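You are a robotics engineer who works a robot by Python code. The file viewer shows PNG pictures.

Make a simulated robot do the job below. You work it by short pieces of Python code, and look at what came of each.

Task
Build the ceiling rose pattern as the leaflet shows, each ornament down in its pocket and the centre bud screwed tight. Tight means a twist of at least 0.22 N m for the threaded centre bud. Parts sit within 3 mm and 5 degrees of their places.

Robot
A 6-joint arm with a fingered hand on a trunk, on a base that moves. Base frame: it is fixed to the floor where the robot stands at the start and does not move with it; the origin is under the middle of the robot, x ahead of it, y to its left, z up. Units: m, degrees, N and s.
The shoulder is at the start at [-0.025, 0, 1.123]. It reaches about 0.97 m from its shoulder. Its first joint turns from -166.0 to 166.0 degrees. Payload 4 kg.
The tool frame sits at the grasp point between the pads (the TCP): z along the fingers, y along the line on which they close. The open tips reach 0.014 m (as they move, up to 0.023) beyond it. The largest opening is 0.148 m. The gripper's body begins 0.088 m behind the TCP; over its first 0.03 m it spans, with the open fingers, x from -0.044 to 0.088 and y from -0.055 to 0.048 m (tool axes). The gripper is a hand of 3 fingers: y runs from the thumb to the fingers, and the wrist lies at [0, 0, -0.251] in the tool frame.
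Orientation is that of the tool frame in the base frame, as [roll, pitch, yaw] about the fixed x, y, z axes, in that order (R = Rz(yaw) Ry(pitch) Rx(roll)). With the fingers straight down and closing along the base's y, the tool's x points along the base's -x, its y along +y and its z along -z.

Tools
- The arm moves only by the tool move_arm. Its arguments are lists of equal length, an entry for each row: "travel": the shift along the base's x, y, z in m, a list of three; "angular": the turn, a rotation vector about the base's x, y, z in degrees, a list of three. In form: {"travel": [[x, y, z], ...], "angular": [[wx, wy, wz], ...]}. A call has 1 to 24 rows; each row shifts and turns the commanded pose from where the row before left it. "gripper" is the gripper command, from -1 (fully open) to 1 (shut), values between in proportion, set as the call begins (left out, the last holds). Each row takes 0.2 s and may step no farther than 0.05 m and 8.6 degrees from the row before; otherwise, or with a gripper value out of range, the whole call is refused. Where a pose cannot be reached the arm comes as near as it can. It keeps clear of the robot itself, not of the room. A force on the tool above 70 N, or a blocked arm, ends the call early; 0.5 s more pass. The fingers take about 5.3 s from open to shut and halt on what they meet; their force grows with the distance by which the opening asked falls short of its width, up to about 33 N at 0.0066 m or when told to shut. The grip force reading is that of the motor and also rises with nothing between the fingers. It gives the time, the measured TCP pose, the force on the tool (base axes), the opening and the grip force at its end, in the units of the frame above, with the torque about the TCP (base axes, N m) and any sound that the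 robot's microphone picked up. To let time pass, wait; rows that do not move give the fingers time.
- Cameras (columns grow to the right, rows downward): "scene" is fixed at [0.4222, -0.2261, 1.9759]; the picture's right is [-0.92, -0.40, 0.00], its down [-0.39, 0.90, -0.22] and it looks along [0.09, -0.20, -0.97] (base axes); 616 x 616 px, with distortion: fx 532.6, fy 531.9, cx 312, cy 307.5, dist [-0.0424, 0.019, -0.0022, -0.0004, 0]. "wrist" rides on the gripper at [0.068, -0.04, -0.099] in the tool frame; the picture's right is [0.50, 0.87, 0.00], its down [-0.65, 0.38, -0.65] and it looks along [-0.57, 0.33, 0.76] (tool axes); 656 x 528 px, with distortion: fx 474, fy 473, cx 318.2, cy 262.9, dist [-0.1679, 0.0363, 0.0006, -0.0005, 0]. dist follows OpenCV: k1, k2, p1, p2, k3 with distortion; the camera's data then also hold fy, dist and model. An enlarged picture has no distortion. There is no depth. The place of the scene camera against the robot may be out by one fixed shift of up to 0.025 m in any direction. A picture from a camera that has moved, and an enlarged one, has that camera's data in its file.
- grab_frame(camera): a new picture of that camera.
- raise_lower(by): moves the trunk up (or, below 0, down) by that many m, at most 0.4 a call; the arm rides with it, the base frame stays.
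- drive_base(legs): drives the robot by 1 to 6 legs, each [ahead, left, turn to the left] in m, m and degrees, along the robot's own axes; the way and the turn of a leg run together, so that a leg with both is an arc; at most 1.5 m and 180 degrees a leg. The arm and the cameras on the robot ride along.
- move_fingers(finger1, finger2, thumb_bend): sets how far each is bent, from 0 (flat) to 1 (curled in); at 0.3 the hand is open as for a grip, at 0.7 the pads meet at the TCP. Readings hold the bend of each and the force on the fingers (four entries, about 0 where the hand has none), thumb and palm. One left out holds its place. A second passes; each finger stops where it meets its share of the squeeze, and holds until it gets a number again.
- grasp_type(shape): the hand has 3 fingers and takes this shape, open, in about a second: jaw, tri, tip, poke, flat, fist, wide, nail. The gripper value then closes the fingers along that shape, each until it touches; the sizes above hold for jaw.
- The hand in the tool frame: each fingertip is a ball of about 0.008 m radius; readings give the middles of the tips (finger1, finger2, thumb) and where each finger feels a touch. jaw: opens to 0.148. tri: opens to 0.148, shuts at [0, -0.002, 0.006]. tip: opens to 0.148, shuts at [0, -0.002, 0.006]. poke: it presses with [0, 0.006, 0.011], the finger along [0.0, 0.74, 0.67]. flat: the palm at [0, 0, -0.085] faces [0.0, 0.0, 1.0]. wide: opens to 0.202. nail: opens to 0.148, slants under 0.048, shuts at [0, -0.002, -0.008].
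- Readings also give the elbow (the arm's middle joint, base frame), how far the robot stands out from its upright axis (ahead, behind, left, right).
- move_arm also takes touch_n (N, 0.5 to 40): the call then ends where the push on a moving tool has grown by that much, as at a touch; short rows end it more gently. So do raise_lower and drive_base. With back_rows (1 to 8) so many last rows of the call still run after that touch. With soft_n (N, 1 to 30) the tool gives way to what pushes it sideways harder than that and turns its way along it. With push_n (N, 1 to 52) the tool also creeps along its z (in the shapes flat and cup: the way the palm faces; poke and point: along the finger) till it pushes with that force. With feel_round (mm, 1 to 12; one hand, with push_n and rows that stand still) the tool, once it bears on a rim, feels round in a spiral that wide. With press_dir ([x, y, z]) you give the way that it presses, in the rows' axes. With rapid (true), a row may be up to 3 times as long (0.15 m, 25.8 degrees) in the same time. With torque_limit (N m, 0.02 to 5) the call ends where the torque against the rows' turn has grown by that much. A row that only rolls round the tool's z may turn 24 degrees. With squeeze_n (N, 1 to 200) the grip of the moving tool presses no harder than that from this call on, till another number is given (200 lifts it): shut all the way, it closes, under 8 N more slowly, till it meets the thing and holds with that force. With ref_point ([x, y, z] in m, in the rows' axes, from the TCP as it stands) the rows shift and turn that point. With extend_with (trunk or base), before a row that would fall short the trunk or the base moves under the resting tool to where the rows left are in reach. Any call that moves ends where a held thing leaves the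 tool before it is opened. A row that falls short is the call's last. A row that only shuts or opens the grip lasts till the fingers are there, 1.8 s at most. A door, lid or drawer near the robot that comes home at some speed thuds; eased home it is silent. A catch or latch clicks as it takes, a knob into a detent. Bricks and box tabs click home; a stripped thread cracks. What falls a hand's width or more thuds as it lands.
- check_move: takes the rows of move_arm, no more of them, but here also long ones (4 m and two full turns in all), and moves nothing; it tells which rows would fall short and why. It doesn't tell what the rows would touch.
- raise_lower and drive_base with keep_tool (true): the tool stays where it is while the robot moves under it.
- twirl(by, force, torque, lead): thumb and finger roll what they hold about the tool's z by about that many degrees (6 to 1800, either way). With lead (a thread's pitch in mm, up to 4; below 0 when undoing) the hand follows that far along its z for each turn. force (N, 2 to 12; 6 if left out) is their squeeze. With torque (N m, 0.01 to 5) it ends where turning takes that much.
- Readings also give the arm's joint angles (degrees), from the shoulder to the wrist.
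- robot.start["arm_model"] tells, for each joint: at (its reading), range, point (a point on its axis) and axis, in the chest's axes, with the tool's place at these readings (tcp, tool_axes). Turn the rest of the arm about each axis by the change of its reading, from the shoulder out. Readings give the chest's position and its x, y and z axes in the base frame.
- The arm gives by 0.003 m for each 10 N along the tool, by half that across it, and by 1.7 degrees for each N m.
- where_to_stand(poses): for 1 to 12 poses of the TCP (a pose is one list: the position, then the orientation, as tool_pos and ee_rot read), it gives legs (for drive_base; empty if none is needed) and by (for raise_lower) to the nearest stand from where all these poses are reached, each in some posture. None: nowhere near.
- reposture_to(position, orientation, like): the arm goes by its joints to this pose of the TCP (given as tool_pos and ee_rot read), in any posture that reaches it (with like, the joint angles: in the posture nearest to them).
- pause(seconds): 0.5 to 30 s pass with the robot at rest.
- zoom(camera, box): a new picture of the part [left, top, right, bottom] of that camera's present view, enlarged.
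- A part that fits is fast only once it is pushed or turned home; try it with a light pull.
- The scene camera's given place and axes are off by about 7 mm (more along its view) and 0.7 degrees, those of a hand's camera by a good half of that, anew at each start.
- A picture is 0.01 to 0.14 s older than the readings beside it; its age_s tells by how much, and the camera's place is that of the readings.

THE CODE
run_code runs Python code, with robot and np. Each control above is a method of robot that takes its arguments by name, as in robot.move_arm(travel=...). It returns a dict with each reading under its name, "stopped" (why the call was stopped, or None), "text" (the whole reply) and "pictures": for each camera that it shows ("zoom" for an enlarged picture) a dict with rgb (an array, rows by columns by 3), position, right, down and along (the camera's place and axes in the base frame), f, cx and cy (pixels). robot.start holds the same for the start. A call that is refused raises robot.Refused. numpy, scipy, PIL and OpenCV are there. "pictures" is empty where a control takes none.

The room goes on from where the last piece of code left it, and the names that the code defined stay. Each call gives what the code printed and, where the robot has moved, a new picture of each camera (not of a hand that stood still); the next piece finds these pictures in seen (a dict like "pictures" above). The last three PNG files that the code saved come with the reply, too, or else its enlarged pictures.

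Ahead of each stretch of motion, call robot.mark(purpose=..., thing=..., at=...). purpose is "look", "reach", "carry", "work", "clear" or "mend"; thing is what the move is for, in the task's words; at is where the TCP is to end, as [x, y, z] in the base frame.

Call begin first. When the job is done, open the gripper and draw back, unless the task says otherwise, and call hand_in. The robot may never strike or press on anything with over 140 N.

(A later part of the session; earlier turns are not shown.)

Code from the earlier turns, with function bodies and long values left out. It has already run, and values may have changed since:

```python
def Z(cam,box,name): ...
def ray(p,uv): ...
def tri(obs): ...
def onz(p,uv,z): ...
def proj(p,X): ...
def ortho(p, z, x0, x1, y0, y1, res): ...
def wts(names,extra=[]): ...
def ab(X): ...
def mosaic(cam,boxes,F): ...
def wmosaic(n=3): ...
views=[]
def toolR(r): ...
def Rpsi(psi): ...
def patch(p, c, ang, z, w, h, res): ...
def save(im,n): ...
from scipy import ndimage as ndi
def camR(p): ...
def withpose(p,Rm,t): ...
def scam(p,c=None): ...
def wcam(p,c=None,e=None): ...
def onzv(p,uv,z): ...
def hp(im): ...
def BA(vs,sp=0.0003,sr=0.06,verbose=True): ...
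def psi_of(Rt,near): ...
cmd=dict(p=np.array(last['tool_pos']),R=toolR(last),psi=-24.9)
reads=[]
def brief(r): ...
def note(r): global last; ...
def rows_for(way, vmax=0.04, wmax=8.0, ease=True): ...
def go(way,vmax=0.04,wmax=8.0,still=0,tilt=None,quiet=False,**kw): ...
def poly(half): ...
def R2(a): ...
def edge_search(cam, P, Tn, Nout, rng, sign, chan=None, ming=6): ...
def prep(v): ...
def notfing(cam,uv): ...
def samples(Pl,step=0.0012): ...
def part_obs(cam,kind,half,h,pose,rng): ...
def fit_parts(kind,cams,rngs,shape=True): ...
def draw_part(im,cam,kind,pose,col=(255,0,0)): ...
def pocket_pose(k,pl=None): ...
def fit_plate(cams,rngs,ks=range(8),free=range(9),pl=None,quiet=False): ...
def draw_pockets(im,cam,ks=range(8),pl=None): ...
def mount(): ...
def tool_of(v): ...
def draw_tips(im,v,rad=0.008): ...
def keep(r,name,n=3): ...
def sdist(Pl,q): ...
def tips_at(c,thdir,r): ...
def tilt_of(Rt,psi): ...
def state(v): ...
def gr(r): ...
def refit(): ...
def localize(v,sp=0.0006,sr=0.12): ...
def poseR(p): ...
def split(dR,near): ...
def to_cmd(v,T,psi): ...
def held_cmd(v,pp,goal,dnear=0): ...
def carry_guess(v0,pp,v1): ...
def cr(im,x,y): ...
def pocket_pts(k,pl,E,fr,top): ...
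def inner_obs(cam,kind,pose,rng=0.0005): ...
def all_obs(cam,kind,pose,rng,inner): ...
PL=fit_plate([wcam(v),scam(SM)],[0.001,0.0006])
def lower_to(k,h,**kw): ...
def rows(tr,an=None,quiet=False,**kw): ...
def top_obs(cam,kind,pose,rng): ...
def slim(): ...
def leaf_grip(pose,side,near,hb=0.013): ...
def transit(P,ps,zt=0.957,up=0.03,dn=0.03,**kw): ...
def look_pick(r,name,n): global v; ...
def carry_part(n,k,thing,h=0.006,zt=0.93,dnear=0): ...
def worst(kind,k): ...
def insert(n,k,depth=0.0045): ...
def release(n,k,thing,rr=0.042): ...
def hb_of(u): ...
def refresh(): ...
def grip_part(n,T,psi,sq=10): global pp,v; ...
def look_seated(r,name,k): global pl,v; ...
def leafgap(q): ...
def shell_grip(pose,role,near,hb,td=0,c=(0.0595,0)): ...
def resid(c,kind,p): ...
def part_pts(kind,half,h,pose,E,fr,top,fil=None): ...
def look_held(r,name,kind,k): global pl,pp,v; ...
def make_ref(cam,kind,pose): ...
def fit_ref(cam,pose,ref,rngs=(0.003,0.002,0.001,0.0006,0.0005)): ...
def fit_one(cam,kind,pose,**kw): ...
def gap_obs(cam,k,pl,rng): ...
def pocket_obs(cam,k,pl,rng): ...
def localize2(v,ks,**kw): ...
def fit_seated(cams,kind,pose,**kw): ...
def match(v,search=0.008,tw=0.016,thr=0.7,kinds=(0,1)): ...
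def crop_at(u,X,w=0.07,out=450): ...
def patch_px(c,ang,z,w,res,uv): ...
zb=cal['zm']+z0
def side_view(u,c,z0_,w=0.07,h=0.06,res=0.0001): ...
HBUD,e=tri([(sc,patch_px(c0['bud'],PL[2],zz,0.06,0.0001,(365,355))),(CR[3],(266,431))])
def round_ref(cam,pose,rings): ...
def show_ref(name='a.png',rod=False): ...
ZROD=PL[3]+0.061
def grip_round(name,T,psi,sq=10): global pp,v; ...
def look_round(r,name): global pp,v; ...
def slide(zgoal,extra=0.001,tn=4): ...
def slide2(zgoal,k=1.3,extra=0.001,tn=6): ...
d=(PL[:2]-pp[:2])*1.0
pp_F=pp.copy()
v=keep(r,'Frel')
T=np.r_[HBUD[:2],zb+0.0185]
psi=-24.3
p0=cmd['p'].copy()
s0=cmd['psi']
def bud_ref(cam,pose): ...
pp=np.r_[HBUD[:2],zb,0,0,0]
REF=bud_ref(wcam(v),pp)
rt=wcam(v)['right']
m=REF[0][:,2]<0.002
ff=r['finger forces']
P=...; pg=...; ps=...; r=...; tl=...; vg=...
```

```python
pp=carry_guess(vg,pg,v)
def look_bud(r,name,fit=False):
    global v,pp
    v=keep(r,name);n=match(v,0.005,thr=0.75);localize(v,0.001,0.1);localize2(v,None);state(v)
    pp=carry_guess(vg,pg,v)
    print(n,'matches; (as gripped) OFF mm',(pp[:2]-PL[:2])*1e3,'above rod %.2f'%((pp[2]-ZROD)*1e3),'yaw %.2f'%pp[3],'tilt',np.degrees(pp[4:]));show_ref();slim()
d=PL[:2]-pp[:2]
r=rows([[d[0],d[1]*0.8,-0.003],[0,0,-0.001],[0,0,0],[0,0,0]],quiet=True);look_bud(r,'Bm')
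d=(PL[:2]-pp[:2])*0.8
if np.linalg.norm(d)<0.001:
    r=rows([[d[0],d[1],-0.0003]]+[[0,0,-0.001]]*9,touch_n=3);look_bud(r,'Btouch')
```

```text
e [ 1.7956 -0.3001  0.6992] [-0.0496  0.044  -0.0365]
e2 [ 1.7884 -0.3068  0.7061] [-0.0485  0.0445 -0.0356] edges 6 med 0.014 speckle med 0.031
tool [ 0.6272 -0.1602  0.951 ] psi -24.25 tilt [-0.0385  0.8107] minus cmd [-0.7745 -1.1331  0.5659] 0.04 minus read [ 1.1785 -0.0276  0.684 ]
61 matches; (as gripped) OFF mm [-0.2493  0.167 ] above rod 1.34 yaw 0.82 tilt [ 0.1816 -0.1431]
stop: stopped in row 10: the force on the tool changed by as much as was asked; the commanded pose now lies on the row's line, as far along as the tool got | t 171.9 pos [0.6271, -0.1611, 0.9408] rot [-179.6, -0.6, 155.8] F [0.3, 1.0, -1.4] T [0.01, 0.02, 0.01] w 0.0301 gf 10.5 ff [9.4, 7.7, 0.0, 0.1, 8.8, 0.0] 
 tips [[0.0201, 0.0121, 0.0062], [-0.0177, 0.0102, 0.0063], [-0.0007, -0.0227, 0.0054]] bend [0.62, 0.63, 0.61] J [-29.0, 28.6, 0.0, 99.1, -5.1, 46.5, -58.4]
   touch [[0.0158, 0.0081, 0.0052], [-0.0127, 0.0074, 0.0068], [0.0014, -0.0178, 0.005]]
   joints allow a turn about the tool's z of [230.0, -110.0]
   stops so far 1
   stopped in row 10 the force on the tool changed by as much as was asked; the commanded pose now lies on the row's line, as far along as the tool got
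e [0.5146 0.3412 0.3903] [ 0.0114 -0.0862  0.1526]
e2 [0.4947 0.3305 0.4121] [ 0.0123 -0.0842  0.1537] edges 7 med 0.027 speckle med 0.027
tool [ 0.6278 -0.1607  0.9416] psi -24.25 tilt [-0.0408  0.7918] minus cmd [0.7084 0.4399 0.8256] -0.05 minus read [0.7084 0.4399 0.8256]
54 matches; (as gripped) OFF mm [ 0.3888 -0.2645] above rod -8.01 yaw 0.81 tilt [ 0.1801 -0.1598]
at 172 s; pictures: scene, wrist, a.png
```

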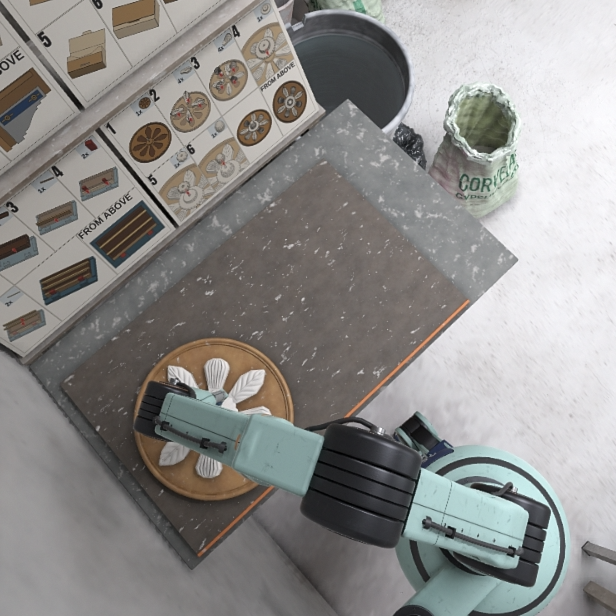

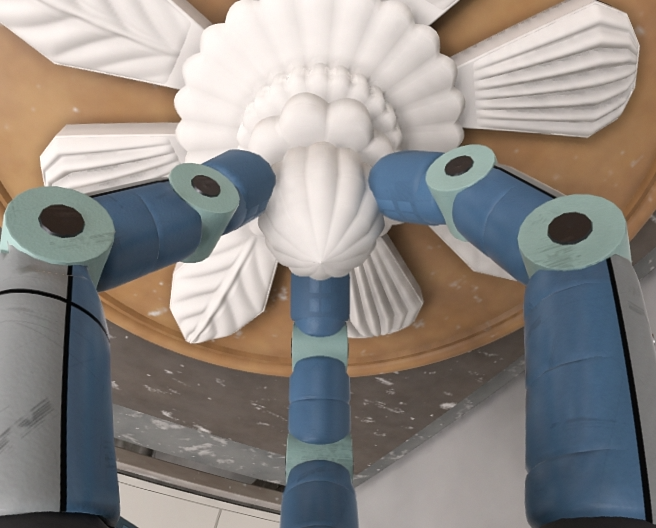

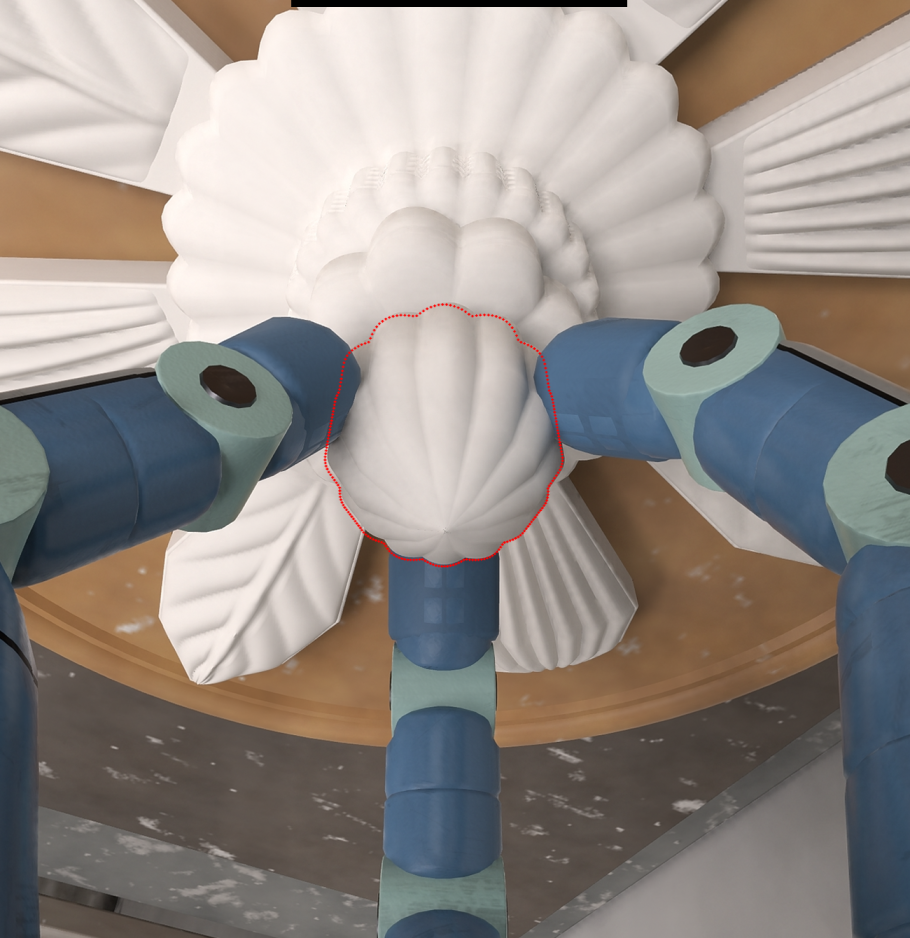

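```python
tp,Rt=tool_of(v);ref=(np.r_[pp[:2]-tp[:2],0]).tolist();print(ref)
robot.mark(purpose='work',thing='centre bud',at=[float(PL[0]),float(PL[1]),0.9365])
r=rows([[-0.0002,0.0001,0]]+[[0,0,0]]*23,[[0,0,-8.4]]*24,ref_point=ref,push_n=3,torque_limit=0.18);print(r['text'][-400:]);look_bud(r,'Bt1')
```

```text
[-0.002133992680603325, -0.00033528565607121585, 0.0]
stop: None | t 177.1 pos [0.6211, -0.1599, 0.9398] rot [-179.1, -0.6, -45.9] F [-0.2, 0.0, 2.3] T [0.06, -0.03, 0.03] w 0.0316 gf 9.9 ff [9.2, 7.1, 0.0, 0.0, 10.1, 0.1] 
 tips [[0.0194, 0.0111, 0.0053], [-0.0174, 0.0098, 0.006], [-0.0007, -0.0227, 0.0054]] bend [0.62, 0.64, 0.61] J [-28.9, 27.2, 0.0, 102.0, -5.3, 43.1, 143.6]
   touch [[0.016, 0.0063, 0.0051], [-0.0114, 0.0071, 0.0063], [0.0017, -0.018, 0.0048]]
   joints allow a turn about the tool's z of [30.0, -310.0]
   stops so far 1
 0.0, 102.0, -5.3, 43.1, 143.6]
elbow: [0.3501, -0.1958, 1.411]
joints allow a turn about the tool's z of: [30.0, -310.0]
trunk travel left (down, up): [-0.273, 0.044]
robot x, y, heading: [0.1331, -0.1978, -25.1]
stands out: [0.532, 0.279, 0.357, 0.26]
chest position: [0.0831, -0.178, 1.1281]
chest axes: [[0.8984, -0.4181, -0.1342], [0.4219, 0.9066, 0.0], [0.1217, -0.0566, 0.991]]
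stops so far: 1
e [-0.9078 -0.6869  0.9211] [-0.0621 -0.053   0.0818]
e2 [-0.7938 -0.6504  0.9417] [-0.0579 -0.0375  0.1047] edges 71 med 0.022 speckle med 0.051
tool [ 0.6223 -0.1602  0.9402] psi -225.88 tilt [ 0.1966 -1.065 ] minus cmd [ 1.1948 -0.2784  0.4165] 0.02 minus read [ 1.1948 -0.2784  0.4165]
18 matches; (as gripped) OFF mm [-0.7582  0.2257] above rod -9.42 yaw 159.19 tilt [ 0.3426 -0.0984]
at 177 s; pictures: scene, wrist, a.png
```

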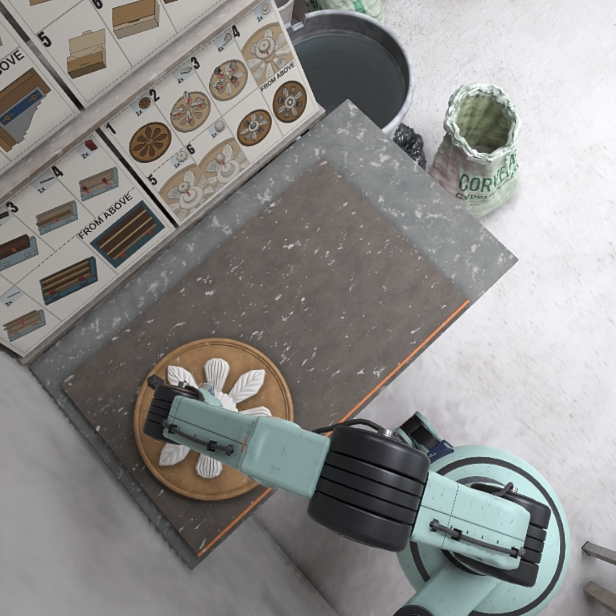

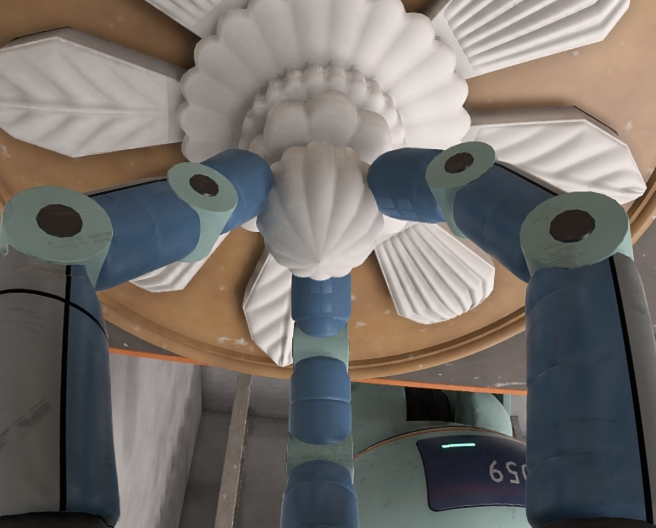

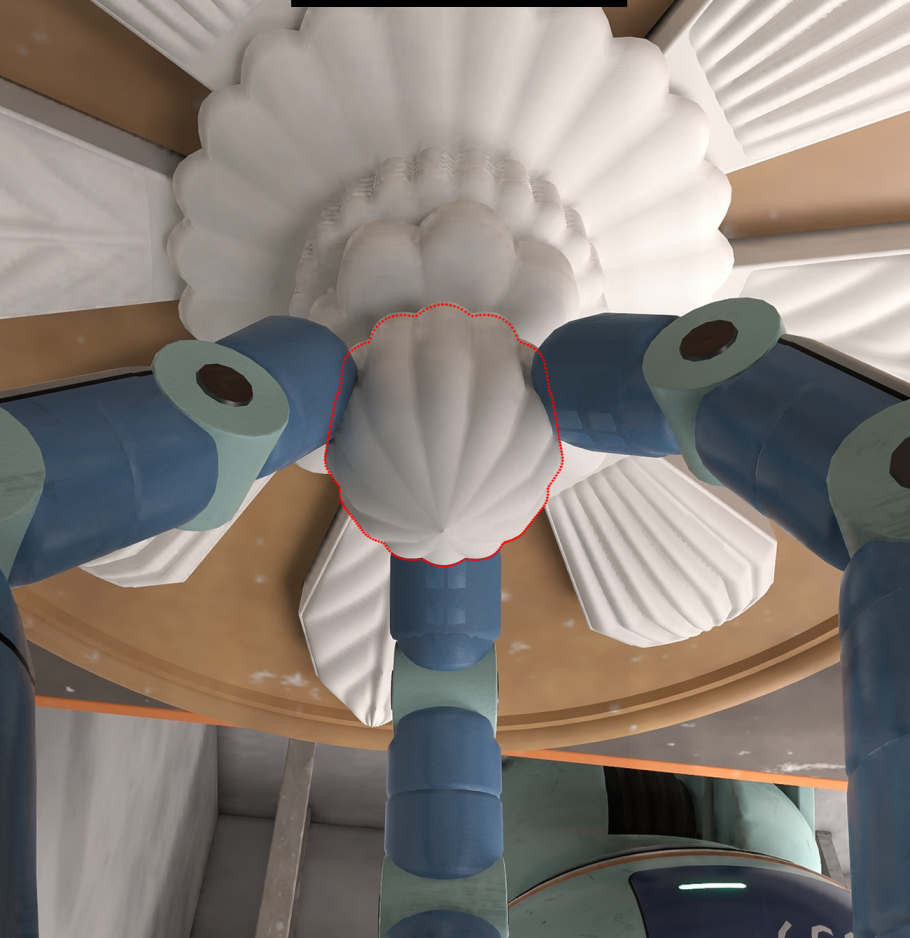

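```python
def regrip(back,zt,sq):
    tp,Rt=tool_of(v);ps=psi_of(Rt,cmd['psi']);tl=-tilt_of(Rt,ps);d=np.r_[PL[:2],zt]-tp
    n=int(np.ceil(back/23.5))
    rows([[0,0,0],d]+[[0,0,0]]*n,[[0,0,0],[tl[0],tl[1],0]]+[[0,0,back/n]]*n,gripper=gr(0.032),quiet=True)
    return rows([[0,0,0]]*2,gripper=1,squeeze_n=sq)
r=regrip(298,0.9405,8);look_bud(r,'Bg2')
```

```text
stop: None | t 182.9 pos [0.6248, -0.1612, 0.939] rot [179.4, -0.2, -108.3] F [-0.4, 0.7, 1.2] T [0.02, 0.01, -0.05] w 0.0329 gf 5.9 ff [4.0, 4.7, 0.1, 0.1, 3.7, 0.0] 
 tips [[0.019, 0.0114, 0.0052], [-0.019, 0.0101, 0.0053], [0.0, -0.0223, 0.0052]] bend [0.62, 0.62, 0.61] J [-28.9, 28.4, 0.0, 99.8, -5.0, 45.8, -154.6]
   mean force [-0.2, 0.64, 0.22]
   touch [[0.0157, 0.0081, 0.0048], [-0.0142, 0.0084, 0.0053], [-0.001, -0.0176, 0.0057]]
   joints allow a turn about the tool's z of [320.0, -10.0]
   stops so far 1
e [-0.1856 -0.0013  0.9156] [ 0.078  -0.0797 -0.0376]
e2 [-0.1156 -0.0489  0.9839] [ 0.0686 -0.0695 -0.0298] edges 26 med 0.016 speckle med 0.043
tool [ 0.6254 -0.1602  0.9396] psi 71.79 tilt [0.0732 0.6129] minus cmd [ 1.297   0.22   -0.4737] -0.31 minus read [0.5878 0.9675 0.6097]
20 matches; (as gripped) OFF mm [ 0.4512 -1.3237] above rod -10.08 yaw 96.85 tilt [0.9971 0.933 ]
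at 183 s; pictures: scene, wrist, a.png
```

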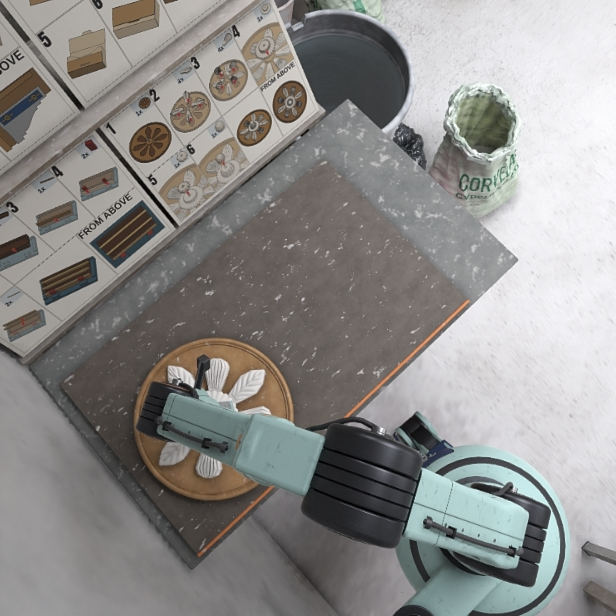

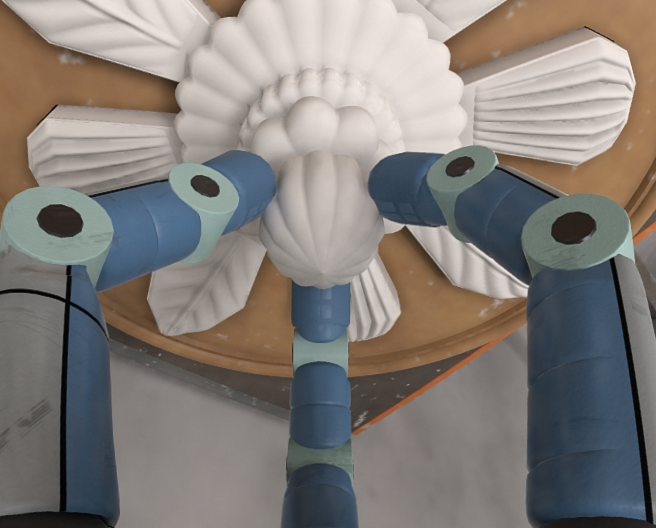

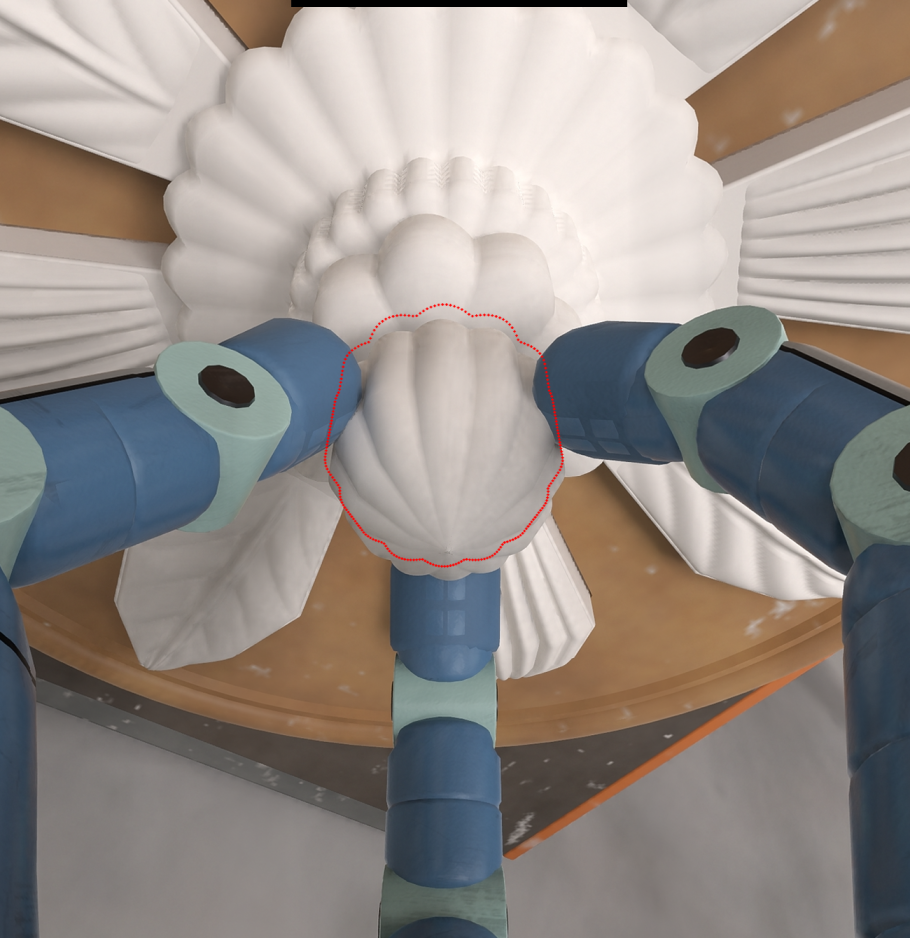

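```python
def apex_h(u,uv):
    c=wcam(u);zs=np.arange(0.93,0.98,0.00005);d=np.linalg.norm(proj(c,np.c_[np.tile(PL[:2],(len(zs),1)),zs])-(np.array(uv)/0.7+[350,60]),axis=1)
    print('bud base above flower top %.2f mm (miss %.1f px)'%((zs[d.argmin()]-0.0333-(pp_F[2]+0.0138))*1e3,d.min()))
V={w['name']:w for w in views}
apex_h(V['Btouch'],(444,532));apex_h(V['Bt1'],(442,531));apex_h(v,(448,553))
r=rows([[0,0,-0.00007]]*15,[[0,0,-21]]*15,push_n=2,torque_limit=0.16);look_bud(r,'Bt2')
```

```text
bud base above flower top 5.57 mm (miss 2.8 px)
bud base above flower top 4.62 mm (miss 1.0 px)
bud base above flower top 5.02 mm (miss 1.0 px)
stop: None | t 186.4 pos [0.623, -0.1606, 0.9377] rot [179.6, -0.1, -63.0] F [1.2, -1.3, 0.0] T [0.02, 0.0, 0.01] w 0.0318 gf 7.9 ff [5.3, 7.2, 0.0, 0.0, 6.1, 0.1] 
 tips [[0.0184, 0.0108, 0.0049], [-0.0197, 0.0115, 0.0061], [0.0001, -0.0222, 0.0043]] bend [0.63, 0.62, 0.61] J [-29.1, 28.4, 0.0, 100.1, -5.8, 45.1, 161.0]
   touch [[0.0139, 0.0081, 0.005], [-0.0136, 0.0093, 0.0056], [-0.001, -0.018, 0.0052]]
   joints allow a turn about the tool's z of [10.0, -330.0]
   stops so far 1
e [-1.9919 -0.4413  0.3599] [-0.0612  0.0186  0.126 ]
e2 [-1.8922 -0.4397  0.3964] [-0.0711  0.0374  0.1413] edges 47 med 0.013 speckle med 0.042
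tool [ 0.6252 -0.1606  0.9381] psi -242.98 tilt [-0.3997  0.269 ] minus cmd [ 2.1612 -0.0472  0.4354] 0.02 minus read [ 2.1612 -0.0472  0.4354]
19 matches; (as gripped) OFF mm [ 1.5349 -0.9523] above rod -11.54 yaw 142.08 tilt [0.023  1.1494]
at 186 s; pictures: scene, wrist, a.png
```

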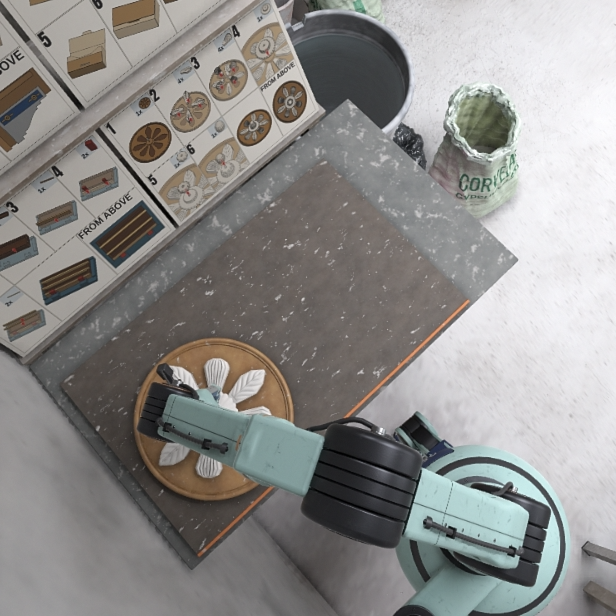

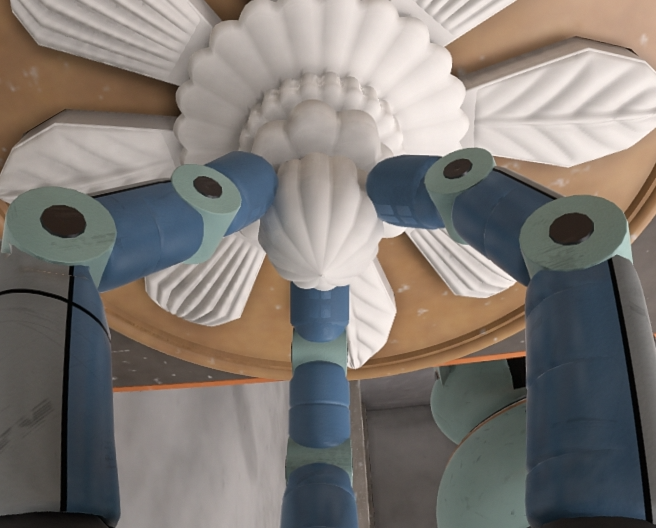

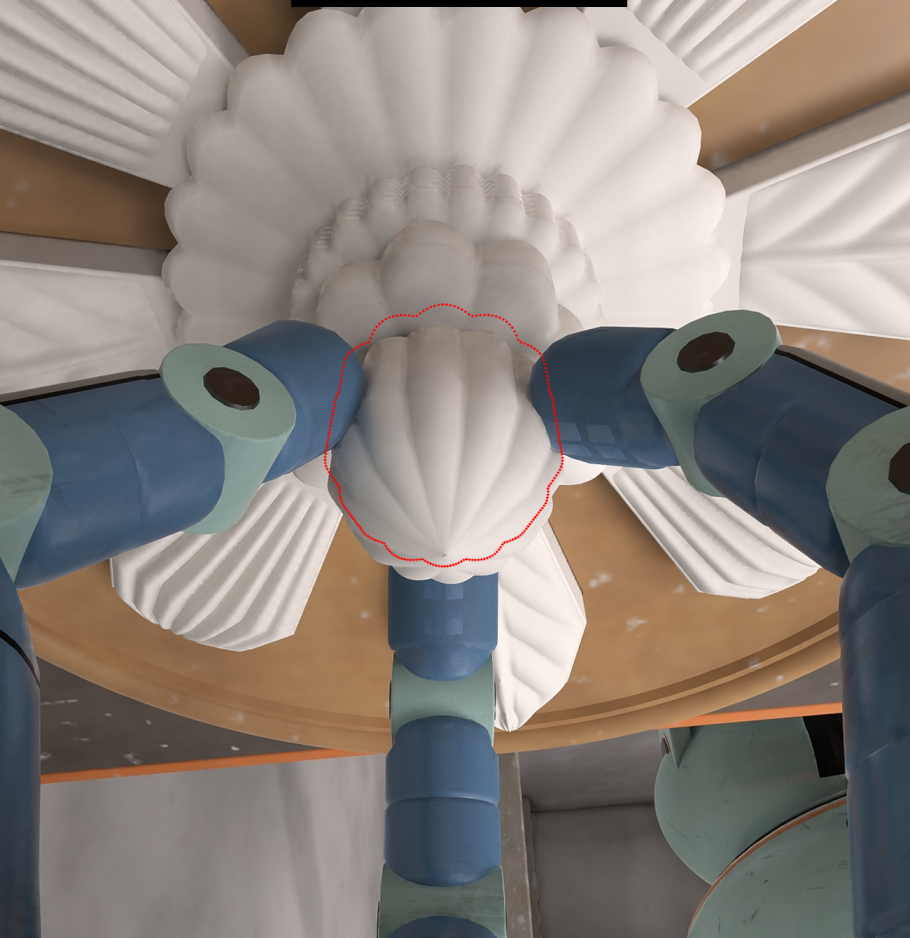

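```python
apex_h(v,(445,556))
def regrip(back,zt,sq):
    tp,Rt=tool_of(v);d=np.r_[(PL[:2]-tp[:2])*0.5,zt-tp[2]];ps=psi_of(Rt,cmd['psi']);tl=-tilt_of(Rt,ps)*0.5
    n=int(np.ceil(back/23.5))
    rows([[0,0,0],d]+[[0,0,0]]*n,[[0,0,0],[tl[0],tl[1],0]]+[[0,0,back/n]]*n,gripper=gr(0.031),quiet=True)
    return rows([[0,0,0]]*2,gripper=1,squeeze_n=sq,quiet=True)
for i,zt in enumerate((0.9398,0.9388)):
    regrip(315,zt,8)
    r=rows([[0,0,-0.00007]]*15,[[0,0,-21]]*15,push_n=2,torque_limit=0.16);look_bud(r,'Bt%d'%(3+i));show_ref('ab'[1-i]+'.png')
    if r['stopped']: break
```

```text
bud base above flower top 3.77 mm (miss 1.1 px)
stop: None | t 195.8 pos [0.6245, -0.1616, 0.937] rot [179.9, 0.3, -63.1] F [-0.1, 1.2, 2.9] T [0.01, 0.01, 0.02] w 0.0299 gf 8.0 ff [7.0, 8.4, 0.0, 0.1, 7.6, 0.0] 
 tips [[0.0194, 0.0113, 0.0052], [-0.0196, 0.0099, 0.0067], [-0.0003, -0.0216, 0.0054]] bend [0.63, 0.63, 0.62] J [-28.8, 28.5, 0.0, 100.1, -4.9, 44.9, 160.3]
   touch [[0.0133, 0.0087, 0.0037], [-0.0153, 0.0068, 0.0065], [0.0001, -0.0161, 0.0052]]
   joints allow a turn about the tool's z of [10.0, -330.0]
   stops so far 1
e [-0.0371  0.2047  0.1829] [-0.0497  0.0033  0.0719]
e2 [0.01   0.2126 0.1934] [-0.0541  0.0127  0.0817] edges 45 med 0.010 speckle med 0.032
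tool [ 0.6254 -0.1605  0.9366] psi -243.12 tilt [0.1888 0.2881] minus cmd [ 0.9439  1.0763 -0.3746] -0.02 minus read [ 0.9439  1.0763 -0.3746]
18 matches; (as gripped) OFF mm [ 1.8206 -0.6352] above rod -13.07 yaw 141.94 tilt [0.6139 1.168 ]
stop: None | t 205.1 pos [0.625, -0.1615, 0.9376] rot [-179.9, 0.0, -63.2] F [0.2, 1.0, 1.2] T [0.0, 0.0, 0.02] w 0.0286 gf 7.5 ff [5.7, 8.7, 0.0, 0.0, 8.2, 0.0] 
 tips [[0.0189, 0.0123, 0.0048], [-0.0185, 0.0102, 0.0063], [0.0003, -0.0213, 0.0058]] bend [0.62, 0.63, 0.62] J [-28.9, 28.4, 0.0, 100.3, -5.3, 44.6, 160.5]
   touch [[0.015, 0.0079, 0.0051], [-0.013, 0.0091, 0.006], [-0.0015, -0.0161, 0.0064]]
   joints allow a turn about the tool's z of [10.0, -330.0]
   stops so far 1
e [-0.546   0.2068 -0.684 ] [-0.1175  0.0188 -0.0509]
e2 [-0.4944  0.219  -0.6744] [-0.1225  0.0294 -0.0392] edges 46 med 0.008 speckle med 0.038
tool [ 0.6256 -0.1603  0.9369] psi -243.06 tilt [-0.0065  0.0159] minus cmd [ 0.5872  1.2396 -0.6734] 0.14 minus read [ 0.5872  1.2396 -0.6734]
18 matches; (as gripped) OFF mm [ 2.0645 -0.4193] above rod -12.76 yaw 142.00 tilt [0.4186 0.8972]
at 205 s; pictures: scene, wrist, b.png, a.png
```

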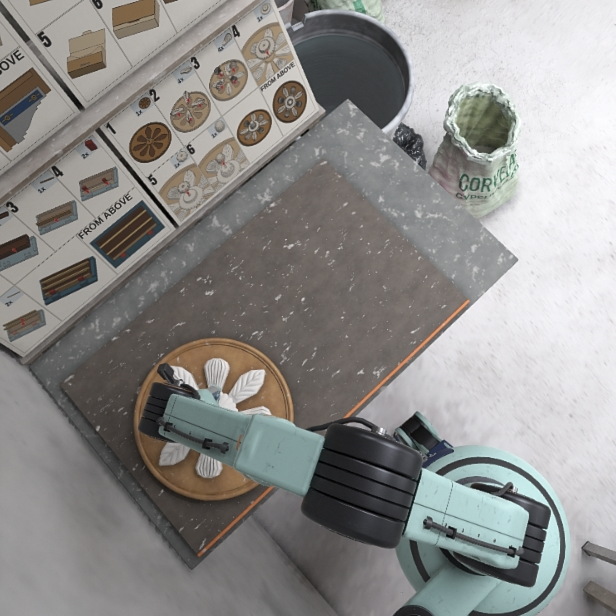

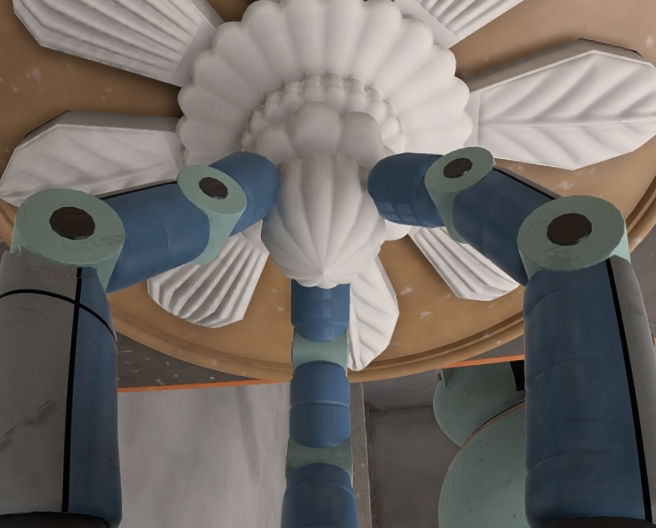

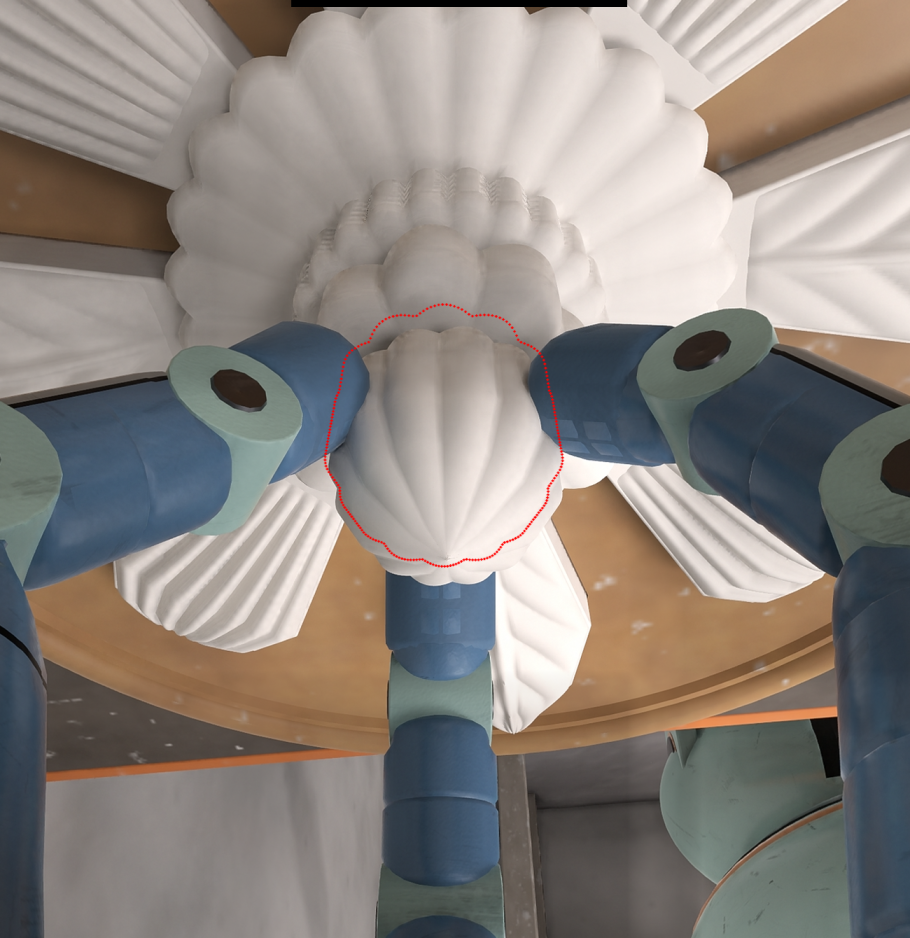

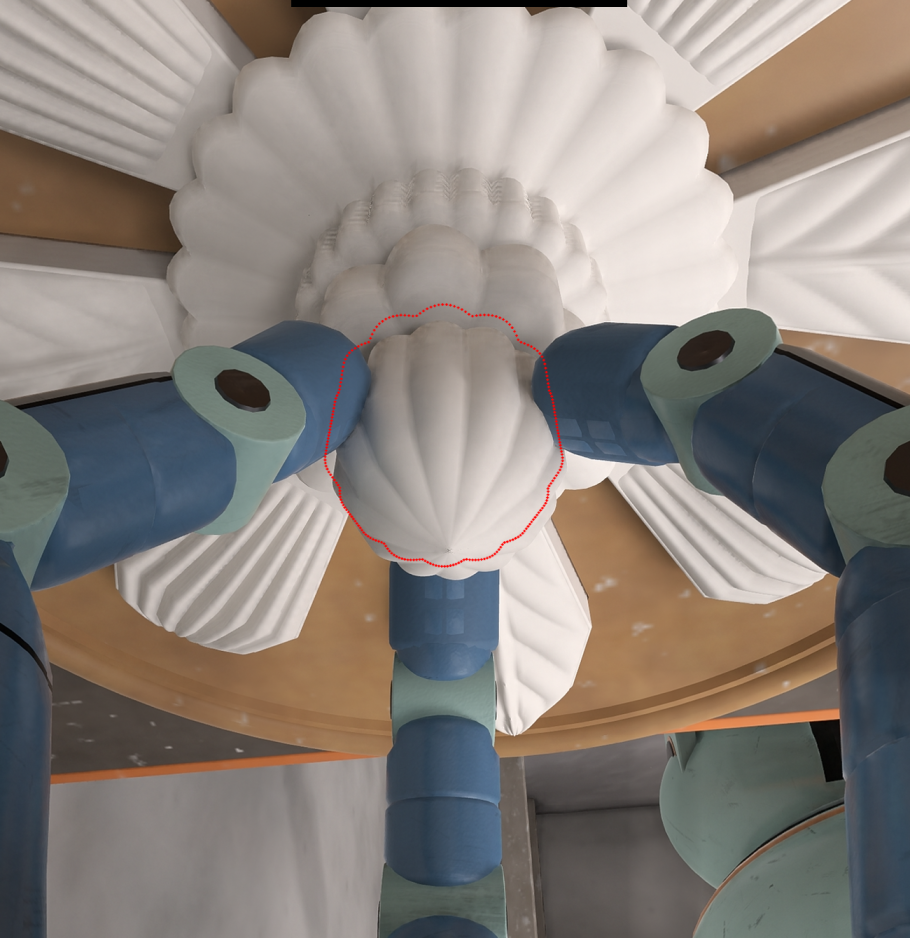

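```python
apex_h(views[-2],(447,559));apex_h(v,(449,551))
regrip(315,0.9378,10)
r=rows([[0,0,-0.00005]]*21,[[0,0,-15]]*21,push_n=2,torque_limit=0.13);look_bud(r,'Bt5')
```

```text
bud base above flower top 2.52 mm (miss 0.4 px)
bud base above flower top 1.42 mm (miss 0.3 px)
stop: None | t 215.6 pos [0.6252, -0.1611, 0.9346] rot [180.0, 0.0, -63.1] F [0.8, -0.1, 2.9] T [0.03, -0.07, 0.12] w 0.0281 gf 9.8 ff [10.1, 9.4, 0.0, 0.0, 11.4, 0.0] 
 tips [[0.0194, 0.0095, 0.0049], [-0.0183, 0.0108, 0.0045], [0.0006, -0.0209, 0.0056]] bend [0.63, 0.62, 0.63] J [-28.9, 28.6, 0.0, 100.4, -5.5, 44.4, 160.7]
   touch [[0.0136, 0.0084, 0.0047], [-0.0146, 0.008, 0.0049], [0.0011, -0.0163, 0.0066]]
   joints allow a turn about the tool's z of [10.0, -330.0]
   stops so far 1
e [-0.228  -0.1097  0.1828] [-0.1146  0.0364 -0.0699]
e2 [-0.1365 -0.0776  0.1781] [-0.1229  0.0615 -0.0487] edges 46 med 0.010 speckle med 0.046
tool [ 0.6259 -0.1604  0.9355] psi -243.08 tilt [-0.1403  0.0432] minus cmd [0.6528 0.7145 0.8634] 0.02 minus read [0.6528 0.7145 0.8634]
17 matches; (as gripped) OFF mm [ 2.3308 -0.5779] above rod -14.21 yaw 141.98 tilt [0.2848 0.9241]
at 216 s; pictures: scene, wrist, a.png
```

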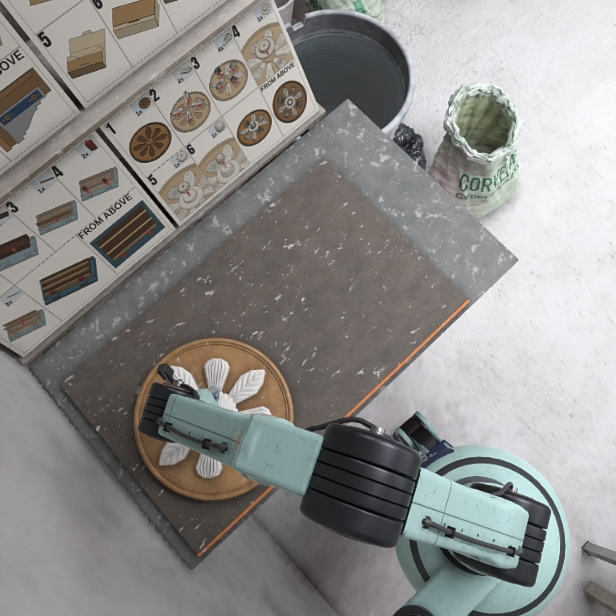

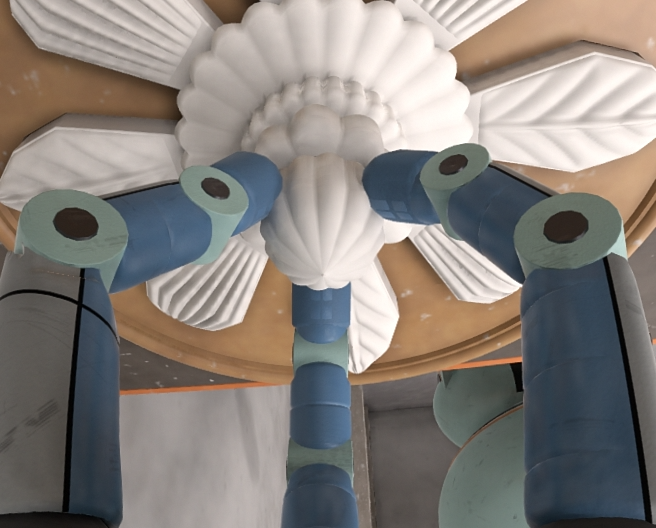

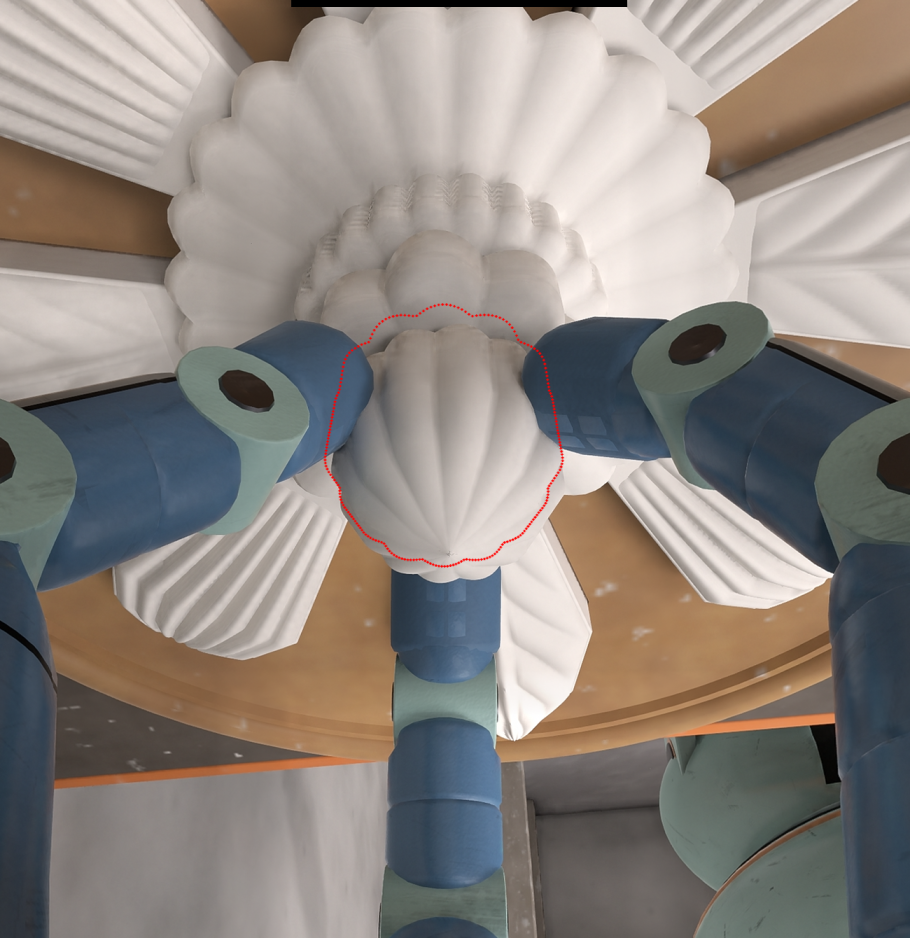

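```python
apex_h(v,(450,554))
r=regrip(110,0.9366,18);brief(r);look_bud(r,'Bg6');show_ref('b.png')
r=rows([[0,0,-0.000007]]*24,[[0,0,-2.5]]*24,torque_limit=0.27);print(r['text'][:300]);look_bud(r,'Bt6')
```

```text
bud base above flower top 0.22 mm (miss 0.3 px)
stop: None | t 220.2 pos [0.6239, -0.1608, 0.935] rot [179.8, -0.2, 47.1] F [-0.7, 0.6, -0.4] T [0.0, 0.0, -0.13] w 0.0303 gf 18.5 ff [14.5, 14.5, 0.0, 0.1, 15.3, 0.0] 
 tips [[0.018, 0.011, 0.0056], [-0.0199, 0.0097, 0.0049], [-0.0002, -0.0217, 0.0046]] bend [0.63, 0.63, 0.62] J [-28.9, 28.4, 0.0, 100.8, -5.4, 44.0, 50.4]
   mean force [0.2, 0.41, 0.17]
   touch [[0.013, 0.0076, 0.0047], [-0.0141, 0.009, 0.006], [-0.0009, -0.0164, 0.0049]]
   joints allow a turn about the tool's z of [120.0, -220.0]
   stops so far 1
e [-0.4965 -0.917  -0.6578] [-0.0403 -0.0473 -0.0324]
e2 [-0.491  -0.9137 -0.657 ] [-0.0405 -0.0468 -0.0334] edges 4 med 0.024 speckle med 0.028
tool [ 0.6251 -0.1612  0.9351] psi -132.89 tilt [-0.0017 -0.2092] minus cmd [ 0.1726  0.0533 -0.6817] 0.21 minus read [ 1.189  -0.4194  0.0549]
74 matches; (as gripped) OFF mm [0.1009 1.4884] above rod -14.61 yaw -107.83 tilt [-0.9749 -0.1128]
stop: stopped in row 15: the torque grew by the amount asked; the commanded pose is now the measured one | t 226.4 pos [0.6242, -0.1613, 0.935] rot [-179.7, 0.2, 12.1] F [-0.7, 0.1, -0.2] T [-0.01, 0.04, 0.27] w 0.0299 gf 18.0 ff [14.3, 15.2, 0.0, 0.0, 16.1, 0.0] 
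 tips [[0.018, 0.011, 0.0056], [-0.0192, 0.0083, 0.0047], [-0.0002, -0.0217, 0.0046]] bend [0.63, 0.63, 0.62] J [-28.7, 28.7, 0.0, 100.2, -4.9, 44.7, 85.0]
   touch [[0.0136, 0.0086, 0.0055], [-0.0137, 0.0067, 0.006], [-0.0014, -0.0172, 0.0056]]
   joints allow a turn about the tool's z of [80.0, -250.0]
   stops so far 1
   stopped in row 15 the torque grew by the amount asked; the commanded pose is now the measured one
clock: 226.4
tool_pos: [0.6242, -0.1613, 0.935]
ee_rot: [-179.7, 0.2, 12.1]
wrist_force: [-0.7, 0.1, -0.2]
torque: [-0.01, 0.04, 0.27]
gripper_width: 0.0299
gripper_force: 18.0
shape: tip
bend: [0.63, 0.63, 0.62]
finger forces: [14.3, 15.2, 0.0, 0.0, 16.1, 0.0]
fingertips: [[0.018, 0.011, 0.0056], [
e [-0.5044 -0.7092  0.3435] [-0.0768 -0.0359  0.0438]
e2 [-0.54   -0.7019  0.3476] [-0.0773 -0.0404  0.0496] edges 12 med 0.023 speckle med 0.043
tool [ 0.625  -0.1614  0.9351] psi -167.92 tilt [0.1846 0.303 ] minus cmd [ 0.8466 -0.0649  0.081 ] -0.02 minus read [ 0.8466 -0.0649  0.081 ]
64 matches; (as gripped) OFF mm [1.0052 0.9189] above rod -14.59 yaw -142.85 tilt [-0.5568  0.9415]
at 226 s; pictures: scene, wrist, b.png, a.png
```

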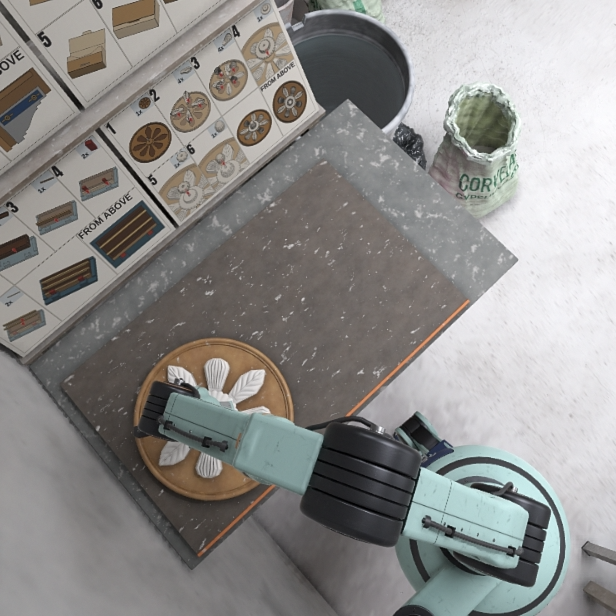

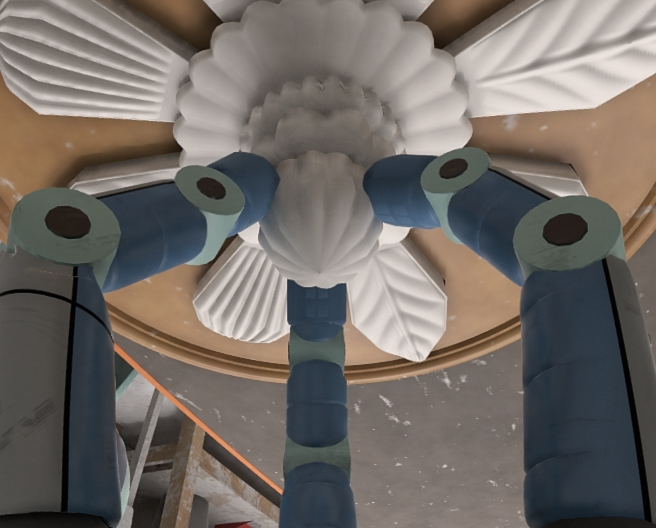

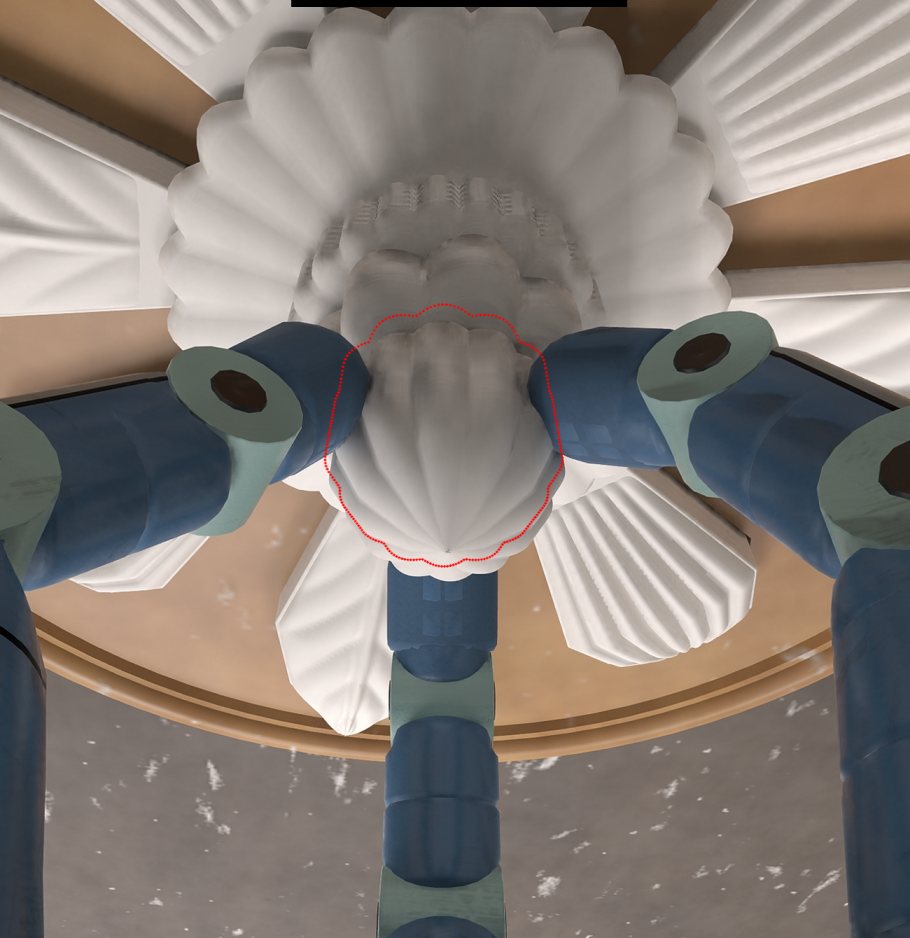

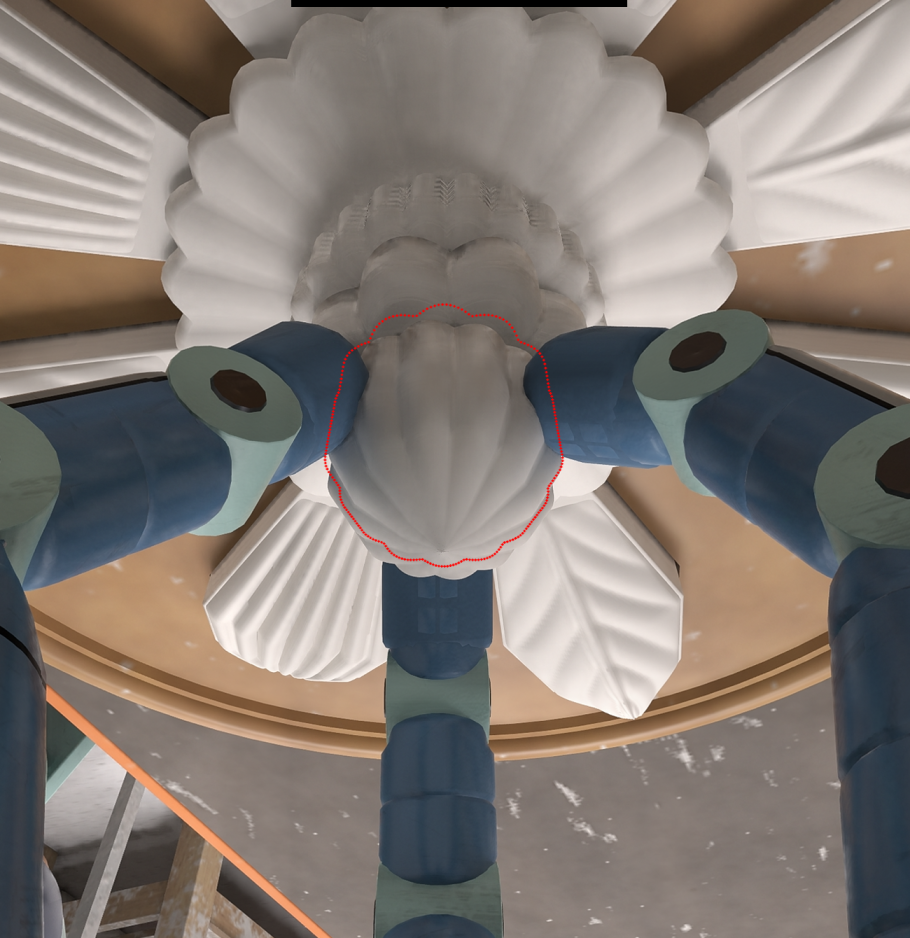

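```python
ts=[r['torque'][2]]
for i in range(3):
    q=robot.pause(seconds=0.5);ts.append(q['torque'][2]);print(q['torque'],q['wrist_force'],[k for k in q if 'sound' in k or 'hear' in k])
print(np.mean(ts))
```

```text
[0.04, -0.03, 0.23] [0.1, 0.5, 0.2] []
[0.01, 0.02, 0.28] [0.6, 2.1, 0.3] []
[0.03, 0.0, 0.22] [-1.6, 0.6, -0.2] []
0.25
at 228 s; pictures: scene, wrist
```

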